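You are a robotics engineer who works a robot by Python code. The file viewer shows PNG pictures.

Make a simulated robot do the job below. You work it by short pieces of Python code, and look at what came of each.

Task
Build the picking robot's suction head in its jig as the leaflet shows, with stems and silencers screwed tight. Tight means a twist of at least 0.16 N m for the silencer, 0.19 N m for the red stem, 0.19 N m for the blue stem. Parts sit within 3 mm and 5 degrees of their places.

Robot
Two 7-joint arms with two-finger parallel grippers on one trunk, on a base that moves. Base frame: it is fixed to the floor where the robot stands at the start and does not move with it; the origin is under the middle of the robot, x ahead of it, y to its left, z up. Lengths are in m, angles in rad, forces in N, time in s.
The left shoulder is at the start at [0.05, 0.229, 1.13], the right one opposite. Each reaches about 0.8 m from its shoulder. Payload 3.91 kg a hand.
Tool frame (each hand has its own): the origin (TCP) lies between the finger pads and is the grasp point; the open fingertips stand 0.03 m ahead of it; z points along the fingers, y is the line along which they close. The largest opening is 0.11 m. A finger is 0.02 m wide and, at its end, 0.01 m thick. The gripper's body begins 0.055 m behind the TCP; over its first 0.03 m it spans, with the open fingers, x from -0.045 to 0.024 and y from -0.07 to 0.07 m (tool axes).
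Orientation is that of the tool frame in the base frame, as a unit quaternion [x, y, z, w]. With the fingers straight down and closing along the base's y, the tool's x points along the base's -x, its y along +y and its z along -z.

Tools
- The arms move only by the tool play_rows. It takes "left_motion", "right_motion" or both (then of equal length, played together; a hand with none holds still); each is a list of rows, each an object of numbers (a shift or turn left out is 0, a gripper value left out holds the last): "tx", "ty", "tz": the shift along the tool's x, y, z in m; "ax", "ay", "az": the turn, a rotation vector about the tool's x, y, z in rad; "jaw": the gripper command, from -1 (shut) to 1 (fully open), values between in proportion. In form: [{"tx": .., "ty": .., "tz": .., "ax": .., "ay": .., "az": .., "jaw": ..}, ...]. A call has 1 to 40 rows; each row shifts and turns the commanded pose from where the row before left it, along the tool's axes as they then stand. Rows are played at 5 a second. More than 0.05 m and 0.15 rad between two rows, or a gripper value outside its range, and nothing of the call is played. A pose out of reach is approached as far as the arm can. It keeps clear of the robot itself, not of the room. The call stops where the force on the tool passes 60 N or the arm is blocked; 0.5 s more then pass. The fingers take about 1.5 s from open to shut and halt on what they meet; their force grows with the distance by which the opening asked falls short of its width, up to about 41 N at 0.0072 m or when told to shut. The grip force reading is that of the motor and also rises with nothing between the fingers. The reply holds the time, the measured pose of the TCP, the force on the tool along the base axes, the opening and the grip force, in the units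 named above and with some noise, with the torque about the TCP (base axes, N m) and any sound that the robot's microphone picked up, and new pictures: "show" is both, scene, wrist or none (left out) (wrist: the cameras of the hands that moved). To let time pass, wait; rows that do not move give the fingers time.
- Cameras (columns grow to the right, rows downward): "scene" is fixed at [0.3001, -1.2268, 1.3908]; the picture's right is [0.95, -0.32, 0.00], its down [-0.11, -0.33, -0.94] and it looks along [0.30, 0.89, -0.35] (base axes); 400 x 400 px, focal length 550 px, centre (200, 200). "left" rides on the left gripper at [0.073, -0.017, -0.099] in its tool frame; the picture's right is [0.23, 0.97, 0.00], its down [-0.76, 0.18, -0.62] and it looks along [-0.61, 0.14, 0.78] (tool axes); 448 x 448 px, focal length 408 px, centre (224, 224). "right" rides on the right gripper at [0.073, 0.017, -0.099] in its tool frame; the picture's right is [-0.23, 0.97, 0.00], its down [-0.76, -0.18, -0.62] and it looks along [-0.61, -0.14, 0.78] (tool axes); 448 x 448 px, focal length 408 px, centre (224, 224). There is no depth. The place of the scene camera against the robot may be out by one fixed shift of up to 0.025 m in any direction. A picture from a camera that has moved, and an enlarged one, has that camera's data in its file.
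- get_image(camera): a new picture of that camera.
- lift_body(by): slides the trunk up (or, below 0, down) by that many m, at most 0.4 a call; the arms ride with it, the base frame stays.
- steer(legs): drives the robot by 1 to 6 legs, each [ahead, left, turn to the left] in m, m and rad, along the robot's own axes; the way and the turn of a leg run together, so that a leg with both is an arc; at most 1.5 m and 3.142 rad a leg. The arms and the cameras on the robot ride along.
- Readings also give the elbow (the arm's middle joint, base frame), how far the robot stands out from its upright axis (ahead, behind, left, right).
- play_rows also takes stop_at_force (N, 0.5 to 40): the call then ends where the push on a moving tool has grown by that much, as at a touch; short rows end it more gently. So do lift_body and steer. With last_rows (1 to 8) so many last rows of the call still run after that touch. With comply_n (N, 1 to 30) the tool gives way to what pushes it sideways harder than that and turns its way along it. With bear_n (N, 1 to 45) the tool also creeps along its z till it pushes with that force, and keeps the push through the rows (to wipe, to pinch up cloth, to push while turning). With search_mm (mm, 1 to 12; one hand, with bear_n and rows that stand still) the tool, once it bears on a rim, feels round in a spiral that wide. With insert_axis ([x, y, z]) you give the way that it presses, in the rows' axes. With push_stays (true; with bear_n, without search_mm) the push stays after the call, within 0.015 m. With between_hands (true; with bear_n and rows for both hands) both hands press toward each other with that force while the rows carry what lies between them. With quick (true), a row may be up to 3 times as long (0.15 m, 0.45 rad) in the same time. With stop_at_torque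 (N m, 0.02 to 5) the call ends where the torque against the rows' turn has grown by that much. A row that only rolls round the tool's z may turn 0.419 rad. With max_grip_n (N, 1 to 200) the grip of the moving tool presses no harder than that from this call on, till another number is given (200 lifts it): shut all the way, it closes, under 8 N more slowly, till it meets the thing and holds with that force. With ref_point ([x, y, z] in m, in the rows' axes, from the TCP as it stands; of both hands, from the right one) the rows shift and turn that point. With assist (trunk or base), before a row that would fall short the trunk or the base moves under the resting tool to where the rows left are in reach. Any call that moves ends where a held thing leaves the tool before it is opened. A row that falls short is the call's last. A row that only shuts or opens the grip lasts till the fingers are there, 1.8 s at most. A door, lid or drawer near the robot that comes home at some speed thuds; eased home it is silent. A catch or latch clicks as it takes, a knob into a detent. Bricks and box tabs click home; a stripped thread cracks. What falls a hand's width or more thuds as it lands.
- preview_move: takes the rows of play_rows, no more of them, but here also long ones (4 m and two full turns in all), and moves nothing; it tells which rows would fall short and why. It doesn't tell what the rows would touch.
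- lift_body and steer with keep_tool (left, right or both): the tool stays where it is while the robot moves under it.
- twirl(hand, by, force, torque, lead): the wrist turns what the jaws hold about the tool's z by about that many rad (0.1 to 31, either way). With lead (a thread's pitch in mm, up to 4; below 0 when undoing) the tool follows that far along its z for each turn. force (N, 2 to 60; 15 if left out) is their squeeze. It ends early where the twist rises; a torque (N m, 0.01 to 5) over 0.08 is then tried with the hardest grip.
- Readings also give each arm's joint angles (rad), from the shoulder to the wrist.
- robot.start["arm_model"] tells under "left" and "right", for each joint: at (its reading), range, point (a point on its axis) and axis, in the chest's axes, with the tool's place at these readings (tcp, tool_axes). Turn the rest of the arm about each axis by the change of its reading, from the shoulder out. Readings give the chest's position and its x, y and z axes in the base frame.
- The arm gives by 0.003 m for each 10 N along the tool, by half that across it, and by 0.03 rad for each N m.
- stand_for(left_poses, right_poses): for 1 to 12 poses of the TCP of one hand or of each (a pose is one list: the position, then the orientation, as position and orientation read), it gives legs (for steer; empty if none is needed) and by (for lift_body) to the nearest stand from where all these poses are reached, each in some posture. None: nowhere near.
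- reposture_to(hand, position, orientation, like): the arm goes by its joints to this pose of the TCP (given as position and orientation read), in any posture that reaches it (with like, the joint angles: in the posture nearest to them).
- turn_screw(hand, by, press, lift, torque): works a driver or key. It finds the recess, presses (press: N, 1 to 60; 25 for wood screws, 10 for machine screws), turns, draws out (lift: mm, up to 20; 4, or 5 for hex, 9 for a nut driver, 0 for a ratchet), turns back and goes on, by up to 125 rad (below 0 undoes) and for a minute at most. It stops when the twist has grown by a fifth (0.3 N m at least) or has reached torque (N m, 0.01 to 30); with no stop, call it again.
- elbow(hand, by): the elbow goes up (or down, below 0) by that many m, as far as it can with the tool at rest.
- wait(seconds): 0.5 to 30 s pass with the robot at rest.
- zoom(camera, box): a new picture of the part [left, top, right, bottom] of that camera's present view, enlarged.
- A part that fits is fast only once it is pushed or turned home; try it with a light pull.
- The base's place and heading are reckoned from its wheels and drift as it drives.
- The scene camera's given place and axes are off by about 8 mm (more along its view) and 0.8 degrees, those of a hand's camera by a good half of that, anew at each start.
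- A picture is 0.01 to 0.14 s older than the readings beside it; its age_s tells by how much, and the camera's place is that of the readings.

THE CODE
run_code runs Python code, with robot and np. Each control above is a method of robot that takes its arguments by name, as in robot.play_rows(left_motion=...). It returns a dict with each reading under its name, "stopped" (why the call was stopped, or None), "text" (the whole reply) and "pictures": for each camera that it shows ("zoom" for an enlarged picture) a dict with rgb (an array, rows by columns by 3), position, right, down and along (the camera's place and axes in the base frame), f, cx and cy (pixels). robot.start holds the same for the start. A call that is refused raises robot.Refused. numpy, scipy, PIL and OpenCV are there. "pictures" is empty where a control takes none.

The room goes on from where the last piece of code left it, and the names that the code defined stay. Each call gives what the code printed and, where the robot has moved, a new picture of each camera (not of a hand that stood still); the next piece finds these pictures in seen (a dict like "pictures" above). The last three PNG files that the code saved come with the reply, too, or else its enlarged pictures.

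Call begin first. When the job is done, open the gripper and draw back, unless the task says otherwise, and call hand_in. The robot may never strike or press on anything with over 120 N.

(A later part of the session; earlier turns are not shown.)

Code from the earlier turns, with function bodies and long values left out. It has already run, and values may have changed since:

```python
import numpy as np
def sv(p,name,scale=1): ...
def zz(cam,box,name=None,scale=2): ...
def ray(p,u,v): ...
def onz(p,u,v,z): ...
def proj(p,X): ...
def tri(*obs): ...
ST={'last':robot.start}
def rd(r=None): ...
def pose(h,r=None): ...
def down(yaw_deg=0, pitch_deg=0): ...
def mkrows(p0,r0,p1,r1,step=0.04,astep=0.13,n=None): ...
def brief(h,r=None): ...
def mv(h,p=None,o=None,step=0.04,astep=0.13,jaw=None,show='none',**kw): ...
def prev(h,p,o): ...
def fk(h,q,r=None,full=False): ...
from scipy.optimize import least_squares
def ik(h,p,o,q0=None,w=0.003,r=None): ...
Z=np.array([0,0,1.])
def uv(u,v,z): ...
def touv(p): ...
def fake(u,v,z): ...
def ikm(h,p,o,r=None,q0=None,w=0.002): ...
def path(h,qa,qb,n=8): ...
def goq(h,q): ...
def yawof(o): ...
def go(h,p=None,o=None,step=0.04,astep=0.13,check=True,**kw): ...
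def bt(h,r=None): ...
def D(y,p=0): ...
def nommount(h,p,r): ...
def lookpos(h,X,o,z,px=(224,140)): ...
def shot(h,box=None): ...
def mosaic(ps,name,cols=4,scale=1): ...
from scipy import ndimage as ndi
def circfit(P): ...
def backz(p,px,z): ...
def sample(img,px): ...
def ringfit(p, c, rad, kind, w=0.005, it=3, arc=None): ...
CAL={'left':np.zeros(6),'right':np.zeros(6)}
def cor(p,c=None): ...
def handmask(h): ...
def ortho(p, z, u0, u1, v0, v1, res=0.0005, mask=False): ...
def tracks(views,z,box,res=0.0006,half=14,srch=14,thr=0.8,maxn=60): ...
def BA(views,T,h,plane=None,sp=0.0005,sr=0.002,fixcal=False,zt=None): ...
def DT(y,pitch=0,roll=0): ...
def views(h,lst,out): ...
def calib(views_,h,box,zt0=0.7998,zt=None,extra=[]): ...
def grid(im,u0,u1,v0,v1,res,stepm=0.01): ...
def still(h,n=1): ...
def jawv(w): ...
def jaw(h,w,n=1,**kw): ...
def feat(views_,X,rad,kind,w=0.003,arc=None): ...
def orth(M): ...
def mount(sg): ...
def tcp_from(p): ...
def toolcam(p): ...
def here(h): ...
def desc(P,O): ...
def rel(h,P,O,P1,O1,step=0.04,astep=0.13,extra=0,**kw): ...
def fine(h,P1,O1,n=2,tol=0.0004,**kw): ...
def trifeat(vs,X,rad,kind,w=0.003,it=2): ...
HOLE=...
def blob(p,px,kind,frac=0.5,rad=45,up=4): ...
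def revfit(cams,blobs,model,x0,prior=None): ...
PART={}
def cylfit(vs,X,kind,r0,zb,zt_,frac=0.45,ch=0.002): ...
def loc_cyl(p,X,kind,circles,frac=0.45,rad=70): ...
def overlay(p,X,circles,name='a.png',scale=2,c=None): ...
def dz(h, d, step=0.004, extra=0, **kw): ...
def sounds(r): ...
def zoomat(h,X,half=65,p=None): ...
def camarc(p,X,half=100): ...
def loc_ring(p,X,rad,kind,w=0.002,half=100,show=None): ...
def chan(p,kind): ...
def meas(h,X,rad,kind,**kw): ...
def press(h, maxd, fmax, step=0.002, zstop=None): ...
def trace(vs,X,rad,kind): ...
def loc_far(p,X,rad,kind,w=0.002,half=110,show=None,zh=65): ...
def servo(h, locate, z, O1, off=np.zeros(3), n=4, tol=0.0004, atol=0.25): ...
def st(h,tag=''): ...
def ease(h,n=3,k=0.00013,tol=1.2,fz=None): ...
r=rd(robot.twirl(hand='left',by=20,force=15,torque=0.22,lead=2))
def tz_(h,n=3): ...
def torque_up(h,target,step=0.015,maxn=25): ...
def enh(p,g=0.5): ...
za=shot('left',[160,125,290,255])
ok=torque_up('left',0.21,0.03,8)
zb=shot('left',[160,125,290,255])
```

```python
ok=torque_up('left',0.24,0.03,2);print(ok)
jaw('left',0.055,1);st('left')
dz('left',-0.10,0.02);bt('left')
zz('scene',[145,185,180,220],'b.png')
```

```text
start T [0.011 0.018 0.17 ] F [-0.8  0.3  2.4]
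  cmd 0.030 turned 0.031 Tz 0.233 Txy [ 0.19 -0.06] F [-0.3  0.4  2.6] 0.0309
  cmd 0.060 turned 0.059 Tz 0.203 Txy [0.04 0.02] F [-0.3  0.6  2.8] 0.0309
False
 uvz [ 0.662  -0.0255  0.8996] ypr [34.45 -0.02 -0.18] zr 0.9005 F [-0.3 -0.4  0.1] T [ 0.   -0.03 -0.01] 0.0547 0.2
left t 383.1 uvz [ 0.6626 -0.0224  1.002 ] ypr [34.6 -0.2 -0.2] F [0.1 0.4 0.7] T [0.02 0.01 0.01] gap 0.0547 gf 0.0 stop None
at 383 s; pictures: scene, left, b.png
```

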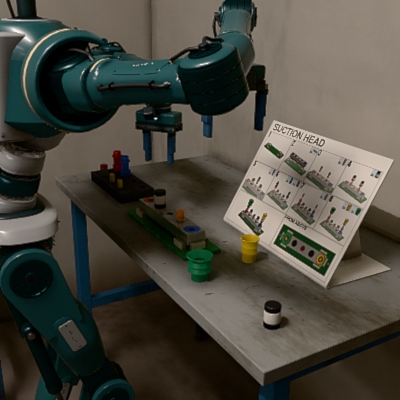

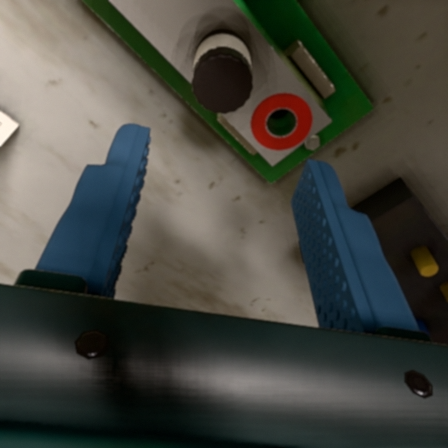

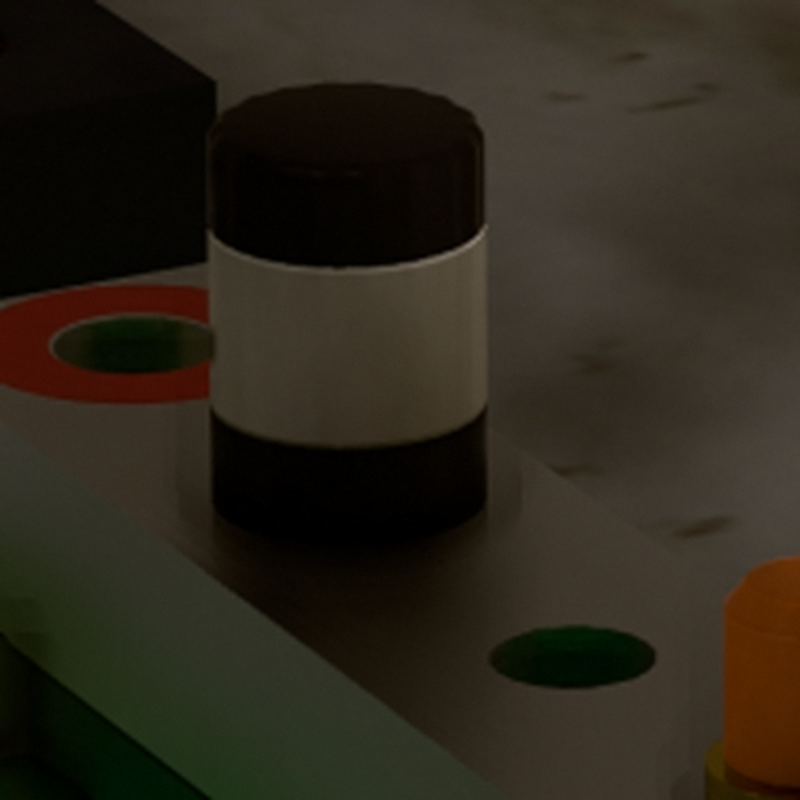

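```python
go('left',uv(0.68,0.27,1.03),D(90))
VR=[]
go('right',uv(0.66,-0.40,1.05),D(-90))
A=uv(0.66,-0.44,0.8);B=uv(0.62,-0.54,0.81);C=uv(0.67,-0.33,0.82)
views('right',[(B,DT(-90,0),0.98),(A,DT(-90,25),1.02),(B,DT(-135,0),1.0),(A,DT(180,0),0.99),(B,DT(180,25),1.0),(A,DT(180,15,20),1.0),(A,DT(130,0),1.02),(C,DT(100,0),1.05),(C,DT(150,20,-15),1.04),(C,DT(210,10),1.05),(C,DT(-90,0),1.05),(A,DT(-40,0),1.02),(C,DT(-30,15),1.05)],VR)
mosaic(VR,'a.png',4)
```

```text
0 [ 0.634 -0.48   0.98 ] [1.571, 1.67, -1.778, 2.143, -1.688, 1.396, -1.084]
1 [ 0.678 -0.457  1.02 ] [1.595, 1.593, -1.724, 1.868, -1.171, 1.346, -1.361]
2 [ 0.681 -0.502  1.   ] [1.541, 1.552, -1.672, 1.948, -1.623, 1.447, -0.38]
3 [ 0.73  -0.456  0.99 ] [1.489, 1.347, -1.637, 1.864, -1.632, 1.44, 0.525]
4 [ 0.603 -0.555  1.   ] [1.504, 2.129, -1.742, 2.218, -1.735, 0.93, 0.131]
5 [ 0.682 -0.532  1.   ] [1.52, 1.752, -1.712, 1.831, -1.262, 1.101, 0.023]
6 [ 0.699 -0.518  1.02 ] [1.494, 1.511, -1.546, 1.845, -1.588, 1.525, 1.211]
7 [ 0.665 -0.422  1.05 ] [1.508, 1.489, -1.482, 2.175, -1.56, 1.597, 2.091]
8 [ 0.692 -0.297  1.04 ] [1.604, 0.876, -1.684, 2.258, -1.859, 1.841, 1.841]
9 [ 0.719 -0.325  1.05 ] [1.6, 1.223, -1.595, 2.175, -1.637, 1.41, 0.442]
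10 [ 0.691 -0.24   1.05 ] [1.632, 0.899, -1.632, 2.155, -1.548, 1.538, -0.307]
11 [ 0.608 -0.37   1.02 ] [1.552, 1.501, -1.656, 2.426, -1.649, 1.506, -1.513]
12 [ 0.659 -0.301  1.05 ] [1.581, 1.152, -1.602, 2.128, -1.314, 1.567, -1.632]
at 416 s; pictures: scene, right, left, a.png
```

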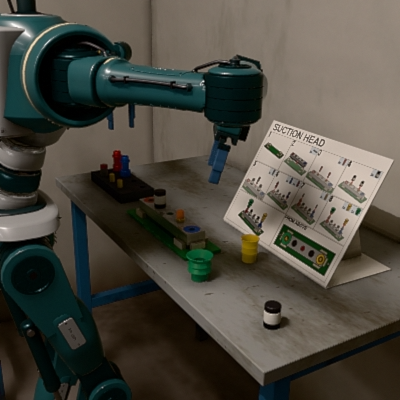

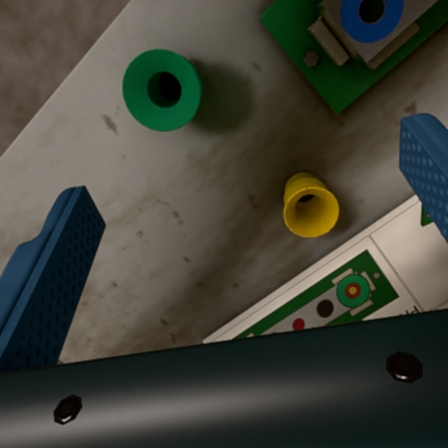

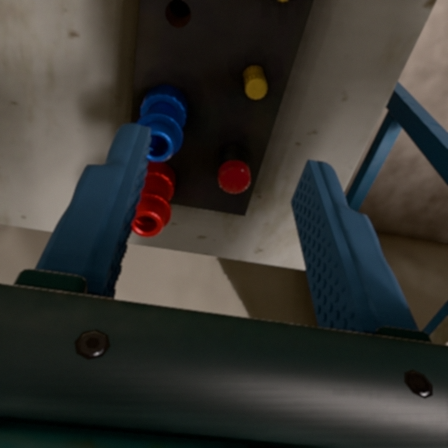

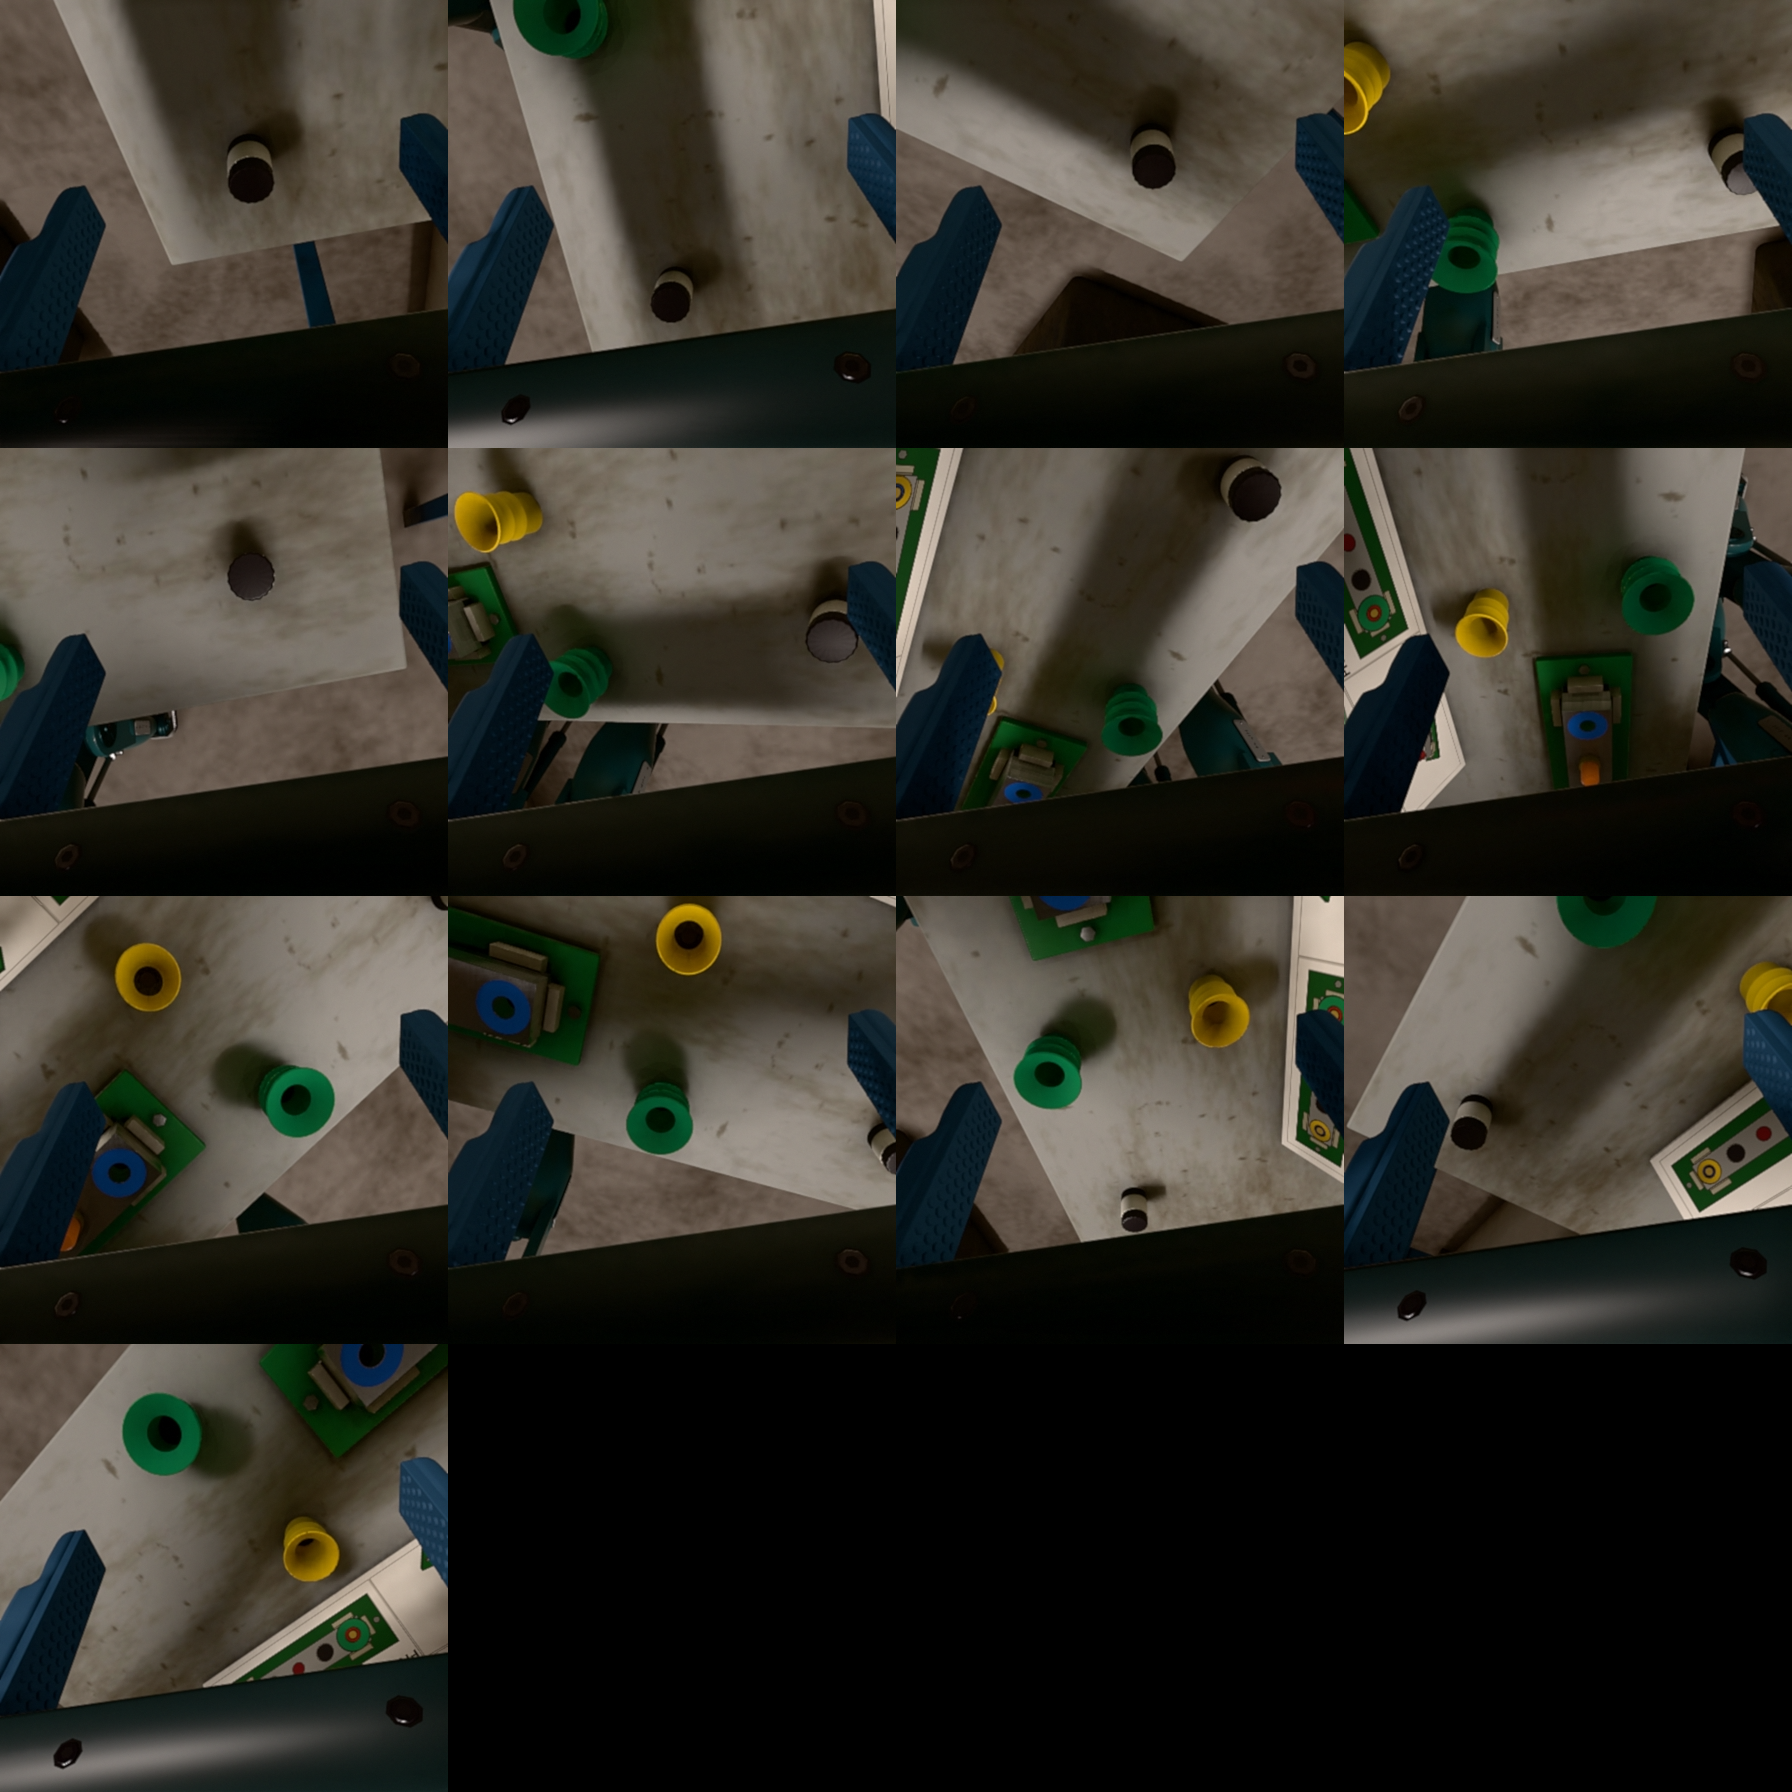

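```python
box=(0.54,0.84,-0.68,-0.2)
T=tracks(VR,0.8002,box,srch=22,thr=0.78,maxn=40);T=[t for t in T if len(t)>=4]
T=[t for t in T if abs(tri(*[(cor(VR[j]),*px) for j,px in t.items()])[0][2]-0.8)<0.012]
T=sorted(T,key=lambda t:-len(t))[:45];print(len(T),[sum(j in t for t in T) for j in range(len(VR))])
c,d,X=BA(VR,T,'right',[True]*len(T));print(X[:,2].mean());CAL['right']=c
c,d,X=calib(VR,'right',box,zt0=float(X[:,2].mean()));print(d.std(0));CAL['right']=c
c,d,X=calib(VR,'right',box,zt0=0.8002,zt=0.8002);print(d.std(0));CAL['right']=c
VRc=[cor(p,c+d[j]) for j,p in enumerate(VR)]
for k,j in (('b',[7,8,9]),): print(feat([VR[i] for i in j],HOLE['blue'],0.02,'blue'))
c_=[cor(p) for p in VR]
s2=tri((c_[0],251,180),(c_[2],258,167),(c_[4],251.5,129.5),(c_[6],358,48))[0];print('s2',touv(s2))
gt=tri((c_[7],312,153),(c_[8],300,205),(c_[9],212,226),(c_[12],161,91))[0];print('g',touv(gt))
yt=tri((c_[7],138,187),(c_[8],148,81),(c_[9],241,43),(c_[12],311,211))[0];print('y',touv(yt))
```

```text
45 [16, 39, 24, 43, 26, 41, 30, 17, 23, 30, 36, 41, 19]
px med 0.051107332591432776 cal [-0.0049 -0.0037 -0.0022 -0.0042 -0.004   0.0042] sd [0.0004 0.0006 0.0011 0.001  0.0015 0.0019]
0.8014570375892979
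71 49 [19, 35, 22, 28, 24, 25, 25, 17, 21, 25, 40, 33, 32]
px med 0.05610376368011877 cal [-0.0051 -0.004  -0.0014 -0.004  -0.0035  0.0038] sd [0.0004 0.0006 0.0011 0.0009 0.0014 0.0019]
table z 0.8012105750859245
[0.0003 0.0002 0.0005 0.0007 0.0008 0.0011]
68 51 [20, 34, 23, 28, 25, 26, 24, 17, 22, 27, 44, 35, 31]
px med 0.05671942624640492 cal [-0.0051 -0.0045 -0.0007 -0.0042 -0.0031  0.0036] sd [0.0004 0.0003 0.0008 0.0009 0.0014 0.0019]
table z 0.800201144412969
[0.0003 0.0002 0.0005 0.0009 0.0007 0.0009]
[[ 0.6629 -0.1934  0.852   0.0206  0.0003 90.    ]
 [ 0.6624 -0.1934  0.852   0.0206  0.0002 90.    ]
 [ 0.6634 -0.1931  0.852   0.0205  0.0002 90.    ]]
s2 [ 0.6294 -0.5564  0.8398]
g [ 0.6024 -0.3346  0.8503]
y [ 0.7499 -0.3127  0.8535]
at 416 s; pictures: none, as the robot has not moved
```

```python
PART['s2']=uv(0.6294,-0.5564,0.8445);PART['green']=gt;PART['yel']=yt
X=PART['s2']
go('right',[X[0],X[1],0.98],D(-90),jaw=jawv(0.055));go('right',[X[0],X[1],0.885],D(-90));print(ST['last']['right_joint angles'])
def loc_sil(p,X0,show=None):
    pz=zoomat(p['h'],X0-Z*0.02,half=90,p=p);c=cor(pz);a=camarc(p,X0,100)
    c1,r1,sd,n=ringfit(c,[X0[0],X0[1],0.8445],0.0155,'dark',0.003,arc=(a[0]+180,a[1]+180))
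    a=camarc(p,X0,60)
    c2,r2,sd2,n2=ringfit(c,[c1[0],c1[1],0.8105],0.0155,'light',0.002,arc=a)
    print('  top',touv(c1),round(r1,4),'band',touv(c2),round(r2,4),end='')
    if show: overlay(pz,c1,[(0.0155,0.8445),(0.0155,0.8105),(0.0155,0.8002)],show)
    return c1
P,O,p,X=servo('right',lambda p:loc_sil(p,PART['s2'],'a.png'),0.885,D(-90),n=2,tol=0.0006)
```

```text
[1.124, 1.625, -1.667, 1.848, -1.71, 1.044, -1.307]
  top [ 0.6283 -0.5569  0.8445] 0.0157 band [ 0.6283 -0.5574  0.8105] 0.0162 servo [ 0.6283 -0.5569  0.8445] e(tool) [-3.96 -1.74] dz -0.3 ang [ 0.07  0.01 -0.21]
  top [ 0.6286 -0.5561  0.8445] 0.0157 band [ 0.6286 -0.5566  0.8105] 0.0162 servo [ 0.6286 -0.5561  0.8445] e(tool) [ 0.2 -0.3] dz -0.2 ang [ 0.03  0.13 -0.19]
at 422 s; pictures: scene, right, a.png
```

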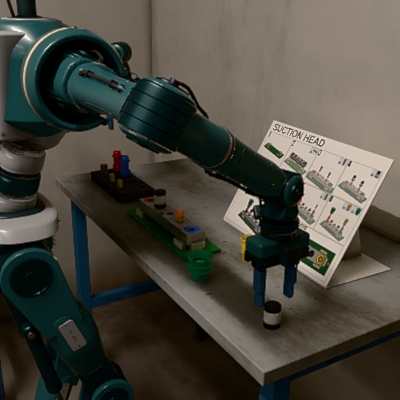

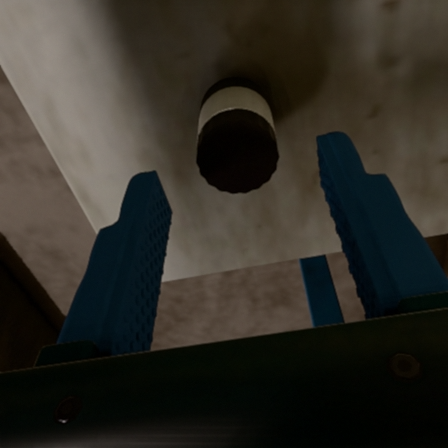

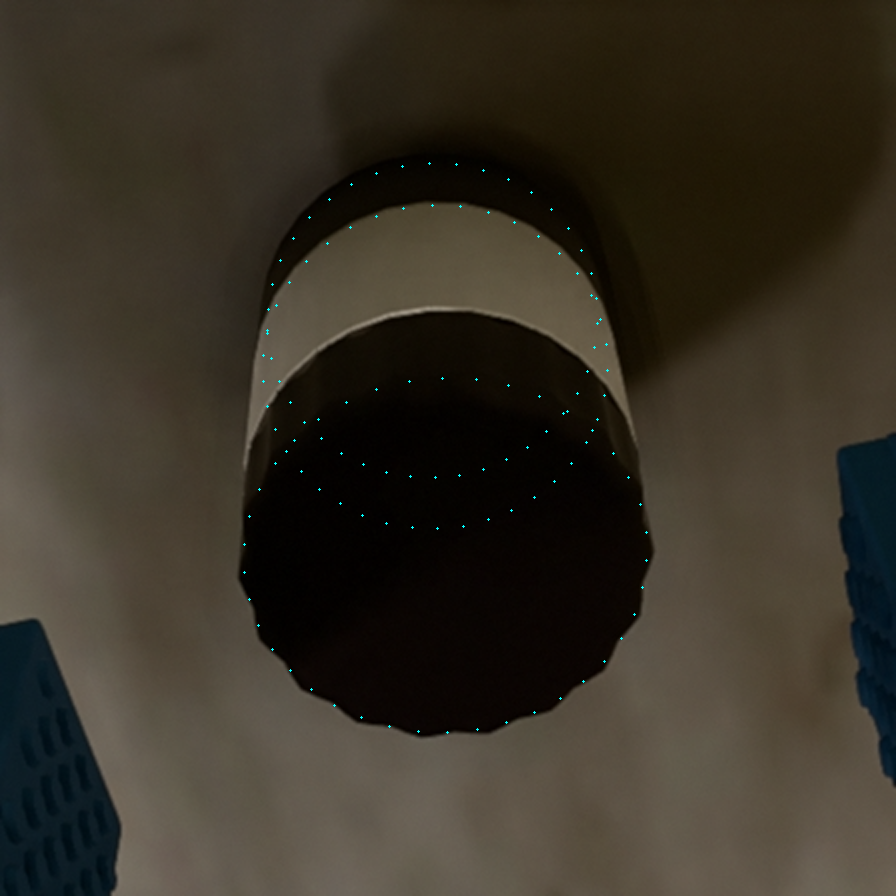

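```python
rd(robot.play_rows(right_motion=[{'tx':0.0004,'ty':-0.0002}]))
r=dz('right',P[2]-0.848,0.004,stop_at_force=4);bt('right')
assert not r['stopped']
r=jaw('right',0,2,max_grip_n=30);bt('right');sounds(r)
pg=shot('right');Pg,Og=tcp_from(pg);print(desc(Pg,Og))
r=dz('right',-0.125,0.015,extra=2);bt('right');sounds(r)
hz=Pg[2]-0.8002
pz=shot('right',[145,100,325,280]);overlay(pz,[0,0],[(0.0155,hz),(0.0155,hz-0.0445)],'b.png',2,toolcam(pz));print(hz)
H=HOLE['b2']
go('right',[H[0],H[1],0.975],D(-90));go('right',[H[0],H[1],0.945],D(-90));print(ST['last']['right_joint angles'])
P,O,p,X=servo('right',lambda p:loc_ring(p,H+Z*0.0005,0.0095,'red',0.0015,70,'a.png'),0.942,D(-90),n=2,tol=0.0006,atol=0.35)
zz('scene',[145,175,215,245],'c.png')
```

```text
right t 424.7 uvz [ 0.6291 -0.5584  0.8454] ypr [270.1  -0.    0.2] F [ 0.1 -0.4 -0.6] T [-0.02 -0.04  0.03] gap 0.0552 gf 0.1 stop None
right t 426.5 uvz [ 0.629  -0.5585  0.8452] ypr [270.1  -0.    0.2] F [ 0.9  0.4 -0.3] T [-0.02  0.01  0.02] gap 0.0308 gf 27.7 stop None
uvz [ 0.6296 -0.5584  0.8457] ypr [270.28  -0.18   0.09]
right t 428.8 uvz [ 0.6277 -0.5581  0.9736] ypr [270.1  -0.    0.2] F [-1.   1.1 -0.5] T [ 0.01 -0.    0.02] gap 0.0308 gf 27.6 stop None
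0.045497629045182175
[1.211, 0.559, -1.536, 2.08, -1.906, 1.581, -0.044]
  ring r 0.0095 sd 0.00003 n 70 servo [ 0.663  -0.1353  0.86  ] e(tool) [1.81 0.91] dz -1.9 ang [-0.02 -0.4   0.32]
  ring r 0.0094 sd 0.00003 n 70 servo [ 0.6632 -0.1349  0.86  ] e(tool) [ 0.03 -1.4 ] dz 0.6 ang [ 0.09  0.12 -0.23]
  ring r 0.0094 sd 0.00003 n 70 servo [ 0.6622 -0.135   0.86  ] e(tool) [-0.68 -0.15] dz 1.0 ang [ 0.03  0.08 -0.24]
at 433 s; pictures: scene, right, b.png, a.png, c.png
```

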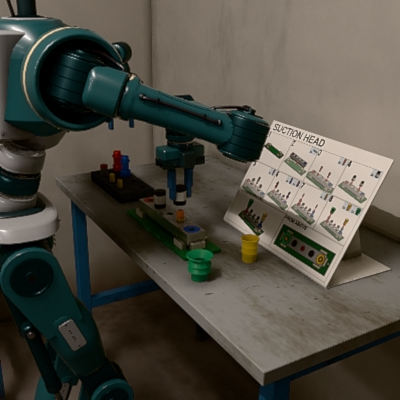

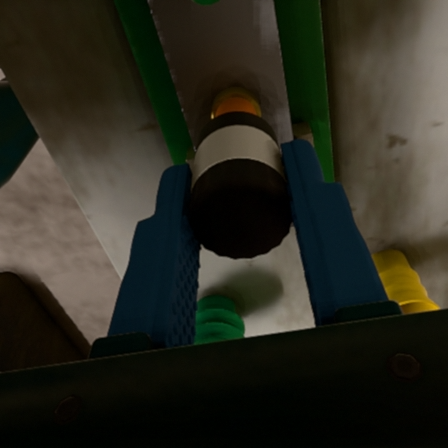

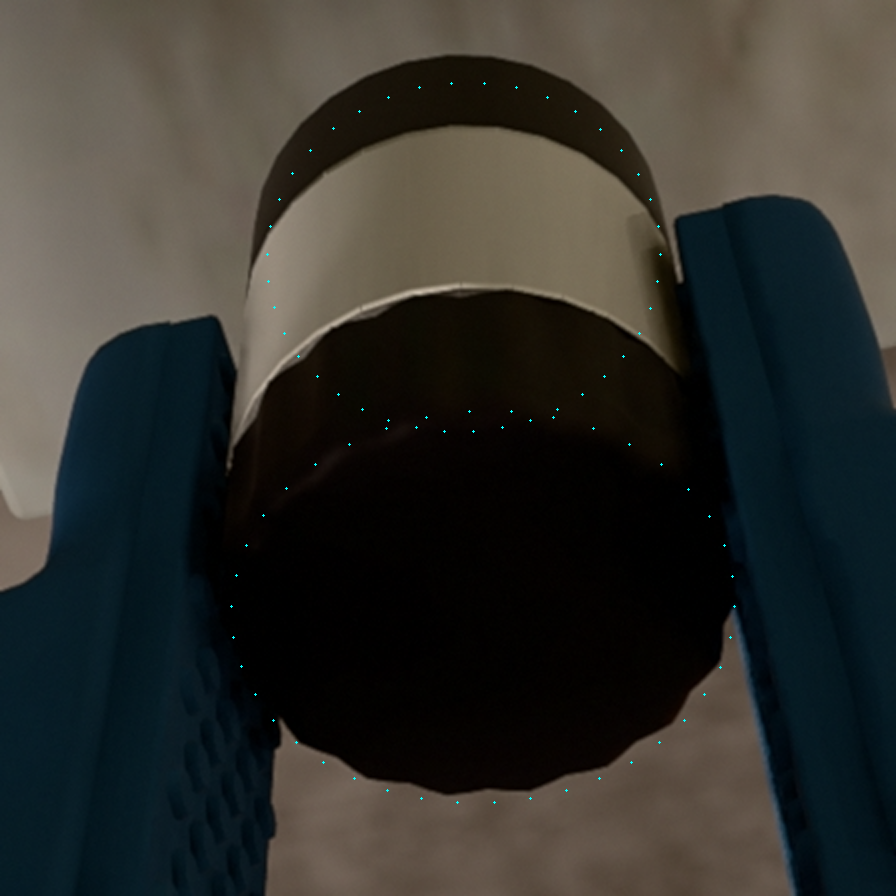

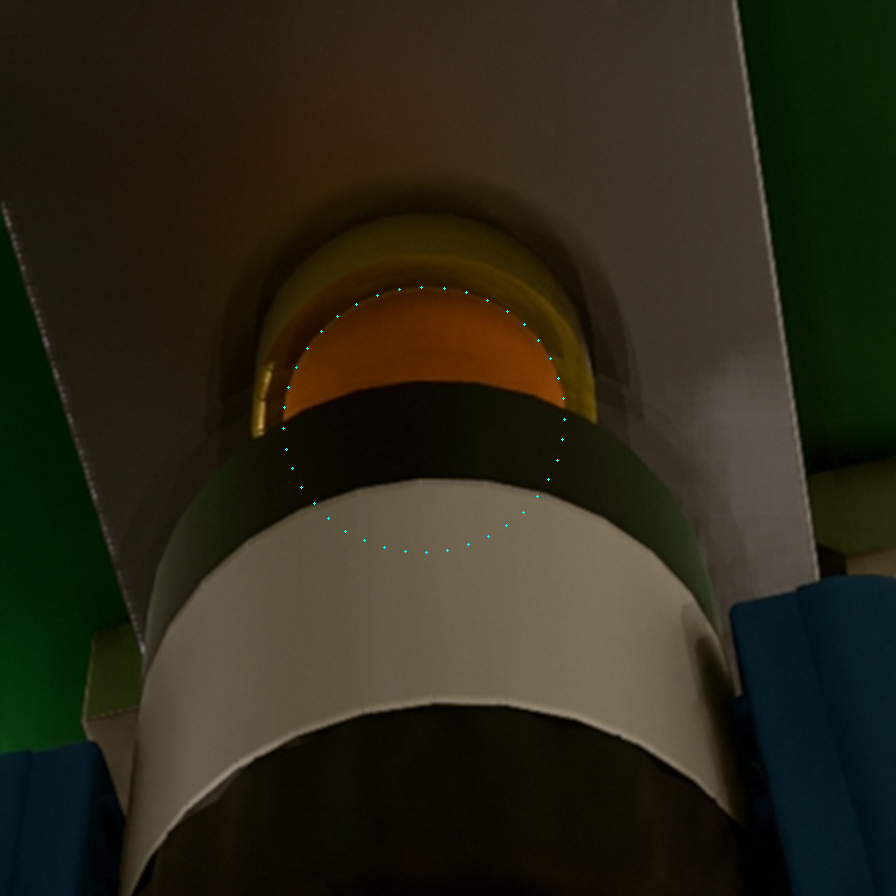

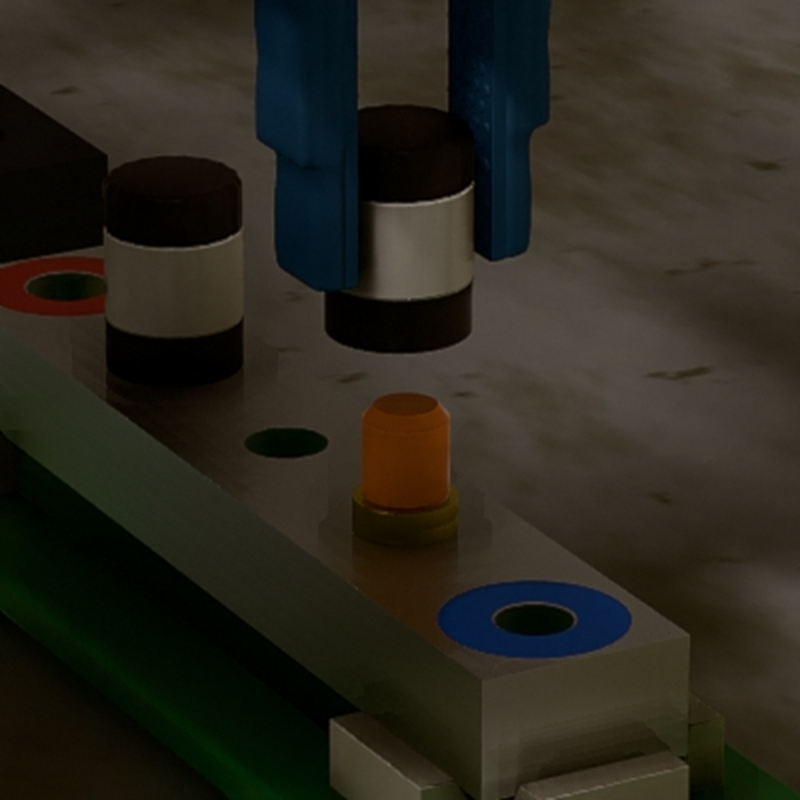

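```python
def sil_tool(h,hz,show=None):
    p=shot(h);tc=toolcam(p);px=proj(tc,[0,0,hz-0.025]);pz=shot(h,[px[0]-95,px[1]-95,px[0]+95,px[1]+95]);tc=toolcam(pz)
    a0=np.degrees(np.arctan2(tc['position'][1],tc['position'][0]));out=[]
    for z,kind,arc in((hz-0.0103,'light',(a0-60,a0+60)),(hz-0.0445,'dark',(a0+180-45,a0+180+45))):
        img=ndi.gaussian_filter(chan(pz,kind),0.7);c=np.array([0,0,z])
        for it in range(3):
            th=np.radians(np.linspace(*arc,50));w=0.004 if it==0 else 0.0015;rr=np.linspace(0.0156-w,0.0156+w,61)
            Pp=c+np.stack([np.outer(np.cos(th),rr),np.outer(np.sin(th),rr),np.zeros((50,61))],-1)
            g=ndi.gaussian_filter1d(-np.gradient(sample(img,proj(tc,Pp)),axis=1),1.5,axis=1);Q=Pp[np.arange(50),g.argmax(1)][:,:2]
            c[:2]=least_squares(lambda x:np.linalg.norm(Q-x,axis=1)-0.0156,c[:2],loss='soft_l1',f_scale=0.0002).x
        out.append(c.copy())
    print(' band',np.round(out[0]*1000,2),'top',np.round(out[1]*1000,2))
    if show: overlay(pz,[0,0],[(0.0156,hz),(0.0156,hz-0.0103),(0.0156,hz-0.0445)],show,2,tc)
    return out
sil_tool('right',hz)
P,O=pose('right');go('right',[P[0],P[1],0.975],D(-90))
S=uv(0.765,-0.13,0.8)
go('right',[S[0],S[1],0.975],D(-90));go('right',[S[0],S[1],0.87],D(-90),step=0.02)
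r=dz('right',0.03,0.002,stop_at_force=2.5);st('right')
dz('right',0.001,extra=1);jaw('right',0.05,1);P,O=st('right')
o=sil_tool('right',P[2]-0.8002,'a.png')
```

```text
band [ 1.43 -0.04 35.2 ] top [ 1.18 -0.05  1.  ]
STOPPED: stopped in row 15 (right hand): the force on the tool changed by as much as was asked; the commanded pose now 
 uvz [ 0.7641 -0.1293  0.8459] ypr [269.91  -0.11   0.22] zr 0.8451 F [-0.3 -0.5  0.3] T [-0.02  0.   -0.02] 0.0308 27.5
  > stopped in row 15 (right hand): the force on the tool changed by as much as was asked; the commanded pose now lies on the row's line, as far along as the tool got
 uvz [ 0.7649 -0.1281  0.8438] ypr [269.81  -0.01   0.21] zr 0.8445 F [ 0.  -0.4  0.5] T [ 0.    0.02 -0.02] 0.0498 0.0
 band [ 1.78  0.12 33.26] top [ 1.99  0.17 -0.94]
at 442 s; pictures: scene, right, a.png
```

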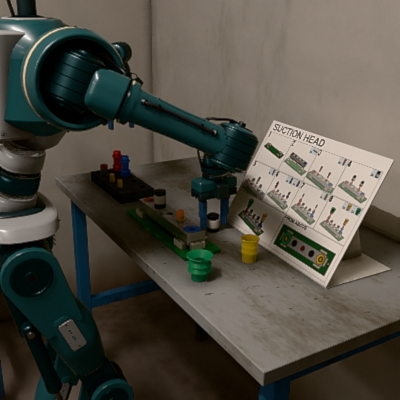

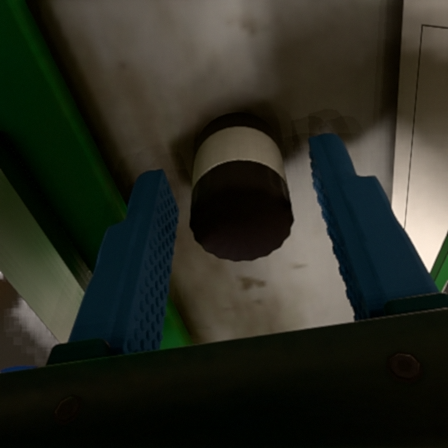

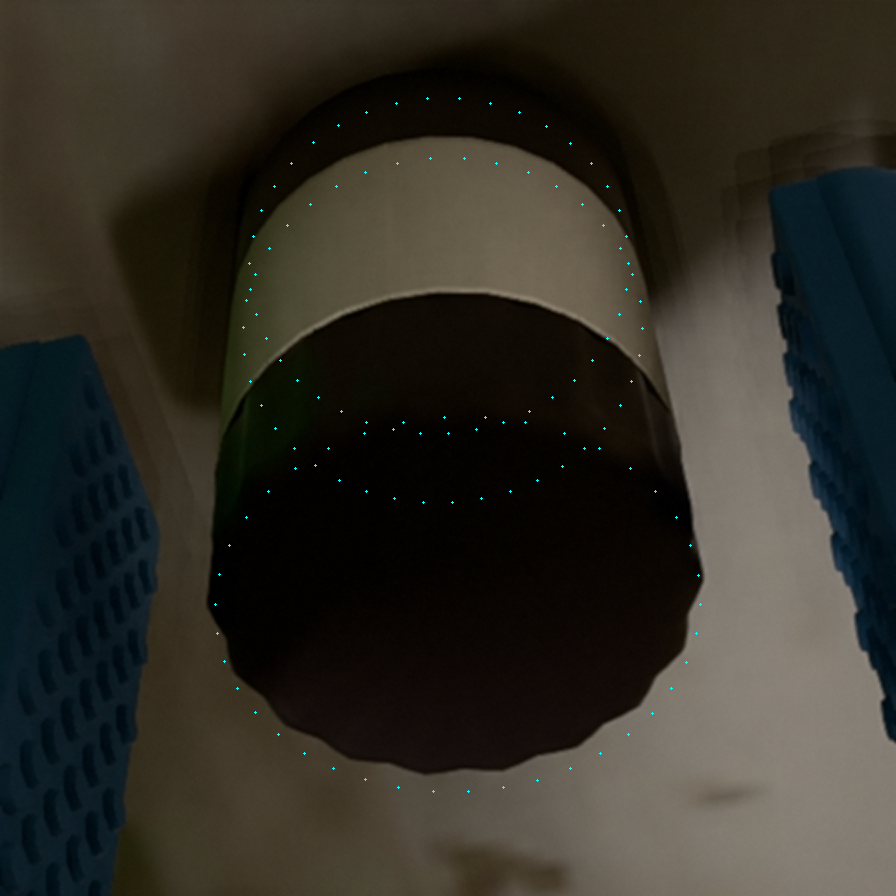

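```python
for i in range(2):
    e=(o[0]+o[1])/2
    if i and np.linalg.norm(e[:2])<0.0005: break
    rd(robot.play_rows(right_motion=[{'tx':float(e[0]),'ty':float(e[1]),'tz':-0.004 if i==0 else 0.},{},{}]));P,O=st('right')
    o=sil_tool('right',P[2]-0.8002)
jaw('right',0,2,max_grip_n=30);P,O=st('right');hz=P[2]-0.8002
dz('right',-0.125,0.015,extra=2);o=sil_tool('right',hz,'b.png');off=np.array([*((o[0]+o[1])/2)[:2],0])
go('right',[H[0],H[1],0.975],D(-90));go('right',[H[0],H[1],0.945],D(-90))
P,O,p,X=servo('right',lambda p:loc_ring(p,H+Z*0.0005,0.0095,'red',0.0015,70,'a.png'),0.940,D(-90),off=off,n=2,tol=0.0006,atol=0.35)
r=dz('right',0.045,0.002,stop_at_force=3);st('right')
zz('scene',[160,195,195,230],'c.png')
```

```text
uvz [ 0.764  -0.1263  0.8494] ypr [269.82  -0.08   0.12] zr 0.8492 F [-0.3  0.7  0.1] T [-0.   -0.01  0.01] 0.0498 0.0
 band [-1.23 -0.22 38.87] top [-1.73 -0.27  4.67]
 uvz [ 0.7655 -0.1281  0.849 ] ypr [269.97  -0.08   0.09] zr 0.8486 F [ 0.4  0.  -0.8] T [ 0.    0.   -0.01] 0.0498 0.0
 band [ 0.92 -0.81 38.47] top [ 0.66 -0.83  4.27]
 uvz [ 0.7655 -0.1282  0.8491] ypr [269.97  -0.07   0.08] zr 0.8487 F [-0.2  0.  -0.1] T [-0.02  0.    0.01] 0.0308 24.7
 band [ 0.92 -0.05 38.56] top [ 0.64 -0.13  4.36]
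  ring r 0.0096 sd 0.00003 n 50 servo [ 0.6624 -0.1338  0.86  ] e(tool) [ 1.05 -1.71] dz -4.7 ang [ 0.25  0.14 -0.37]
  ring r 0.0094 sd 0.00003 n 70 servo [ 0.6634 -0.1337  0.86  ] e(tool) [-0.33  0.61] dz -1.0 ang [ 0.09 -0.3   0.11]
  ring r 0.0093 sd 0.00003 n 70 servo [ 0.6631 -0.1336  0.86  ] e(tool) [-0.21  0.8 ] dz 1.3 ang [-0.09  0.14  0.16]
STOPPED: stopped in row 9 (right hand): the force on the tool changed by as much as was asked; the commanded pose now l
 uvz [ 0.6632 -0.1339  0.924 ] ypr [269.78  -0.09   0.22] zr 0.9234 F [-0.7 -0.9  0.3] T [-0.03 -0.    0.  ] 0.0308 24.6
  > stopped in row 9 (right hand): the force on the tool changed by as much as was asked; the commanded pose now lies on the row's line, as far along as the tool got
at 452 s; pictures: scene, right, b.png, a.png, c.png
```

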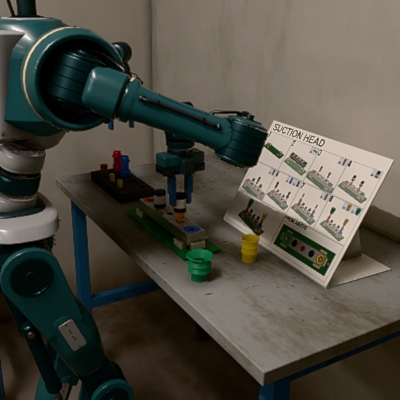

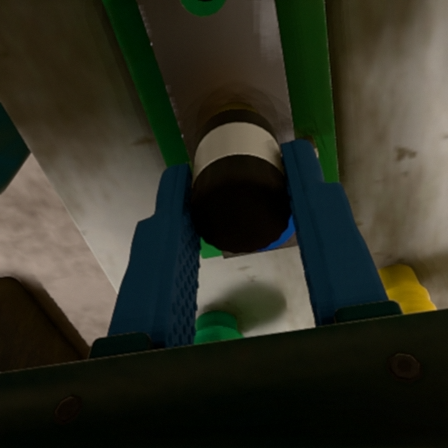

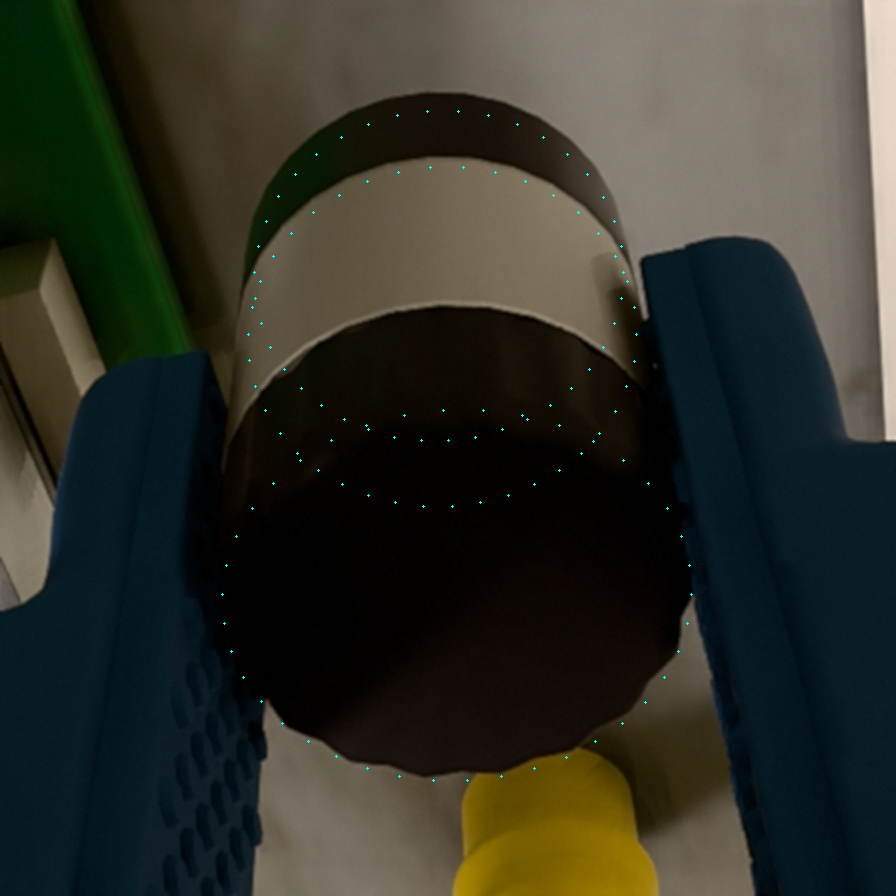

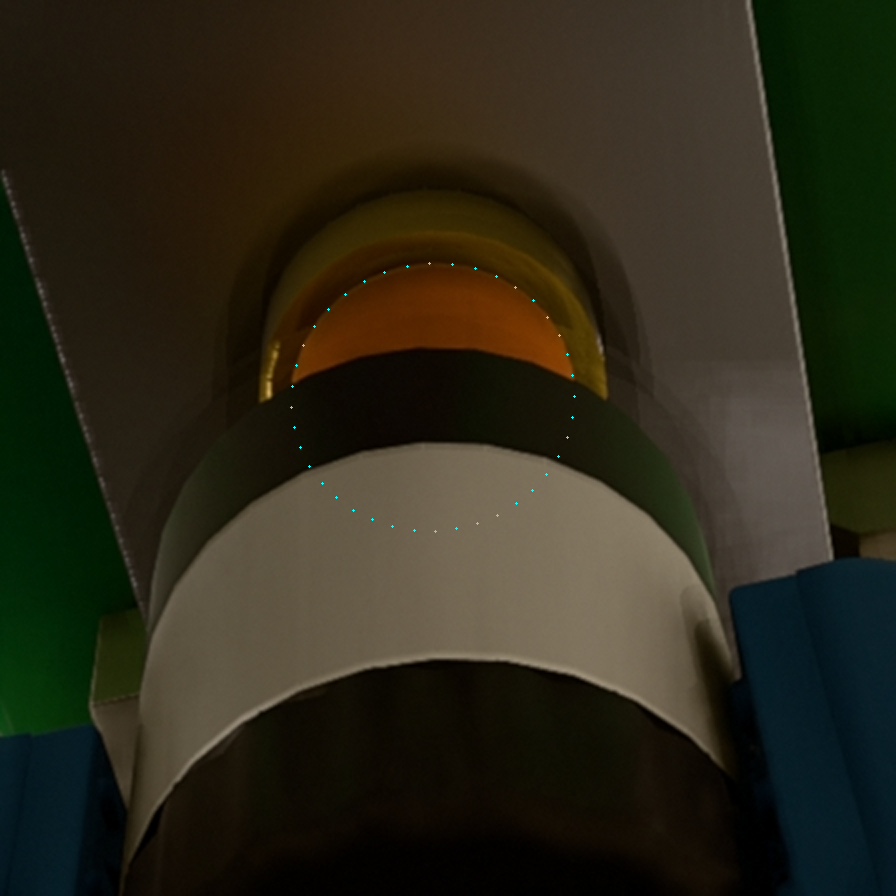

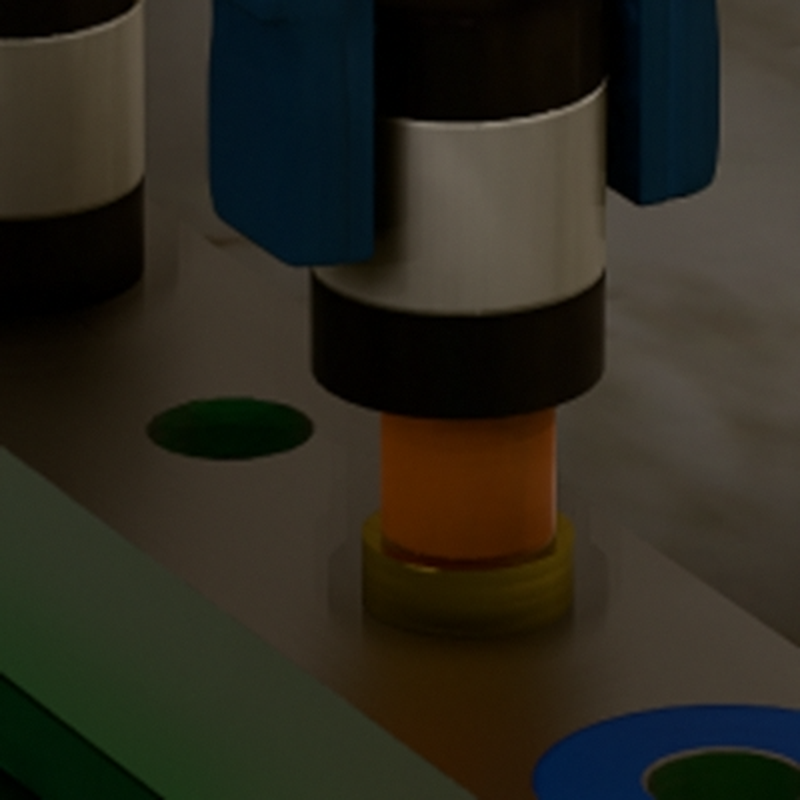

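```python
def nudge(h,du=0,dv=0,dzz=0,**kw):
    t=pose(h)[1].inv().apply(uv(du,dv,dzz));return rd(robot.play_rows(**{h+'_motion':[{'tx':float(t[0]),'ty':float(t[1]),'tz':float(t[2])},{},{}]},**kw))
nudge('right',0.0004,-0.0016);st('right')
zz('scene',[160,195,195,230],'b.png')
r=dz('right',0.026,0.002,stop_at_force=3);st('right')
zz('scene',[160,195,195,230],'c.png')
```

```text
uvz [ 0.6632 -0.1333  0.9265] ypr [269.82   0.12   0.08] zr 0.9251 F [ 0.1 -0.   0.2] T [-0.01 -0.01 -0.02] 0.0308 24.7
STOPPED: stopped in row 11 (right hand): the force on the tool changed by as much as was asked; the commanded pose now 
 uvz [ 0.6644 -0.1327  0.9064] ypr [269.88   0.     0.2 ] zr 0.9064 F [0.1 0.2 0.3] T [-0.03  0.01  0.01] 0.0308 24.5
  > stopped in row 11 (right hand): the force on the tool changed by as much as was asked; the commanded pose now lies on the row's line, as far along as the tool got
at 456 s; pictures: scene, right, b.png, c.png
```

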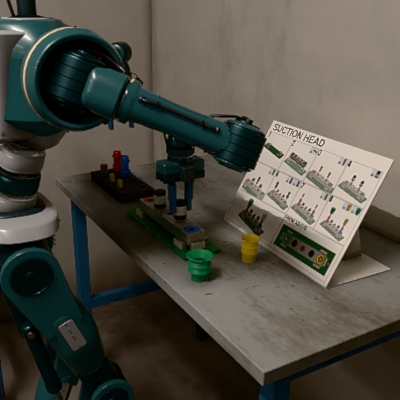

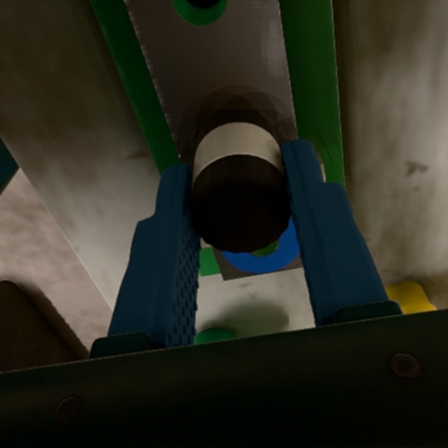

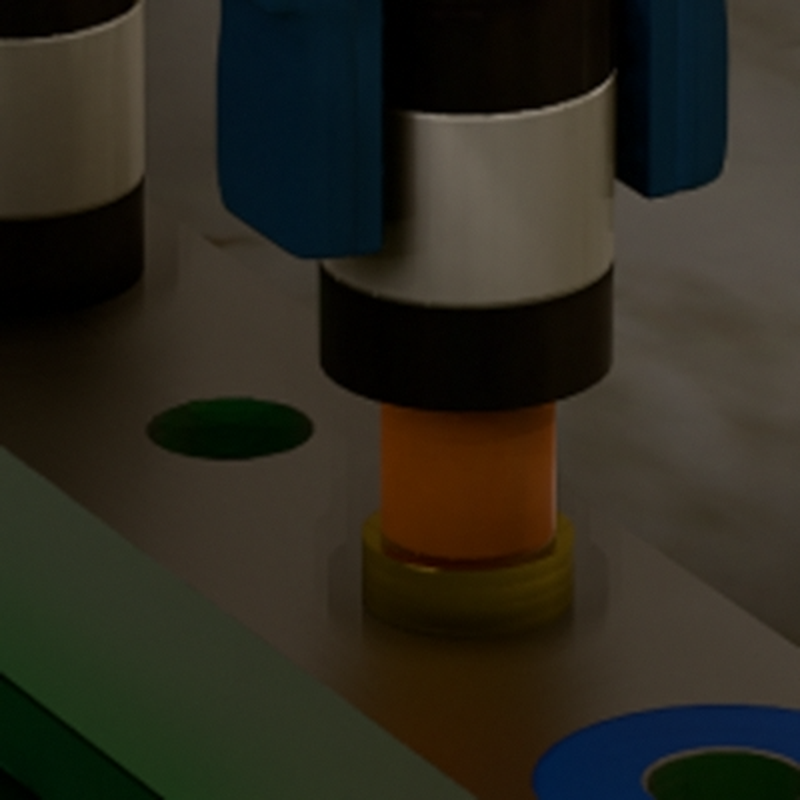

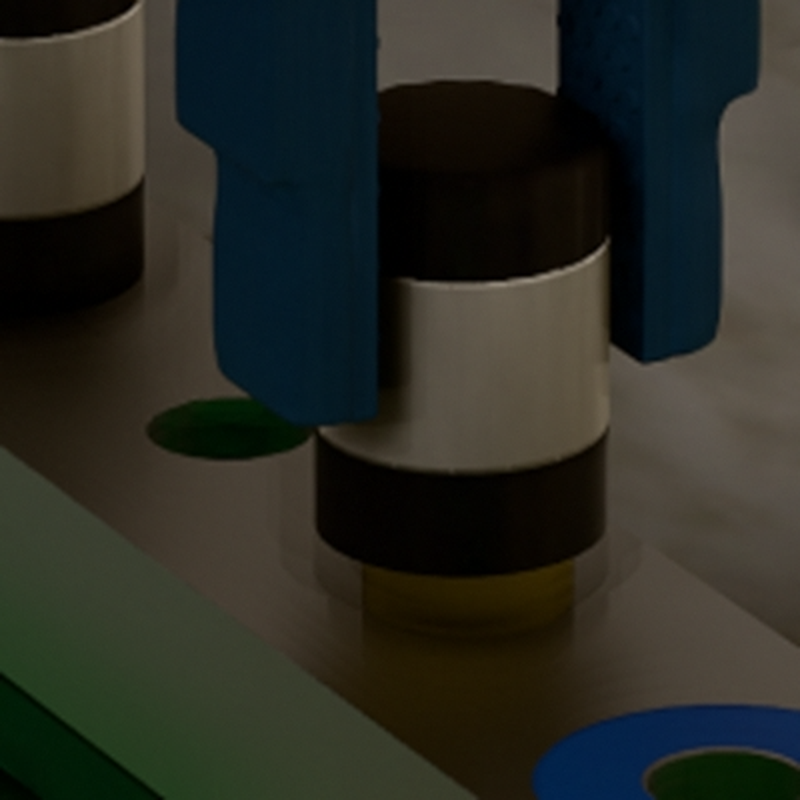

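```python
nudge('right',0.0,-0.0012);st('right')
rd(robot.play_rows(right_motion=[{}]*10,bear_n=4));st('right')
zz('scene',[160,195,195,230],'c.png')
```

```text
uvz [ 0.6632 -0.1358  0.9074] ypr [269.85   0.08   0.09] zr 0.9051 F [-1.1 -1.3 -2.4] T [ 0.01 -0.01  0.02] 0.0308 24.4
 uvz [ 0.6633 -0.1357  0.9074] ypr [269.86   0.07   0.1 ] zr 0.9051 F [-2.5 -3.9  3.2] T [-0.08  0.11  0.02] 0.0307 23.9
at 459 s; pictures: scene, c.png
```

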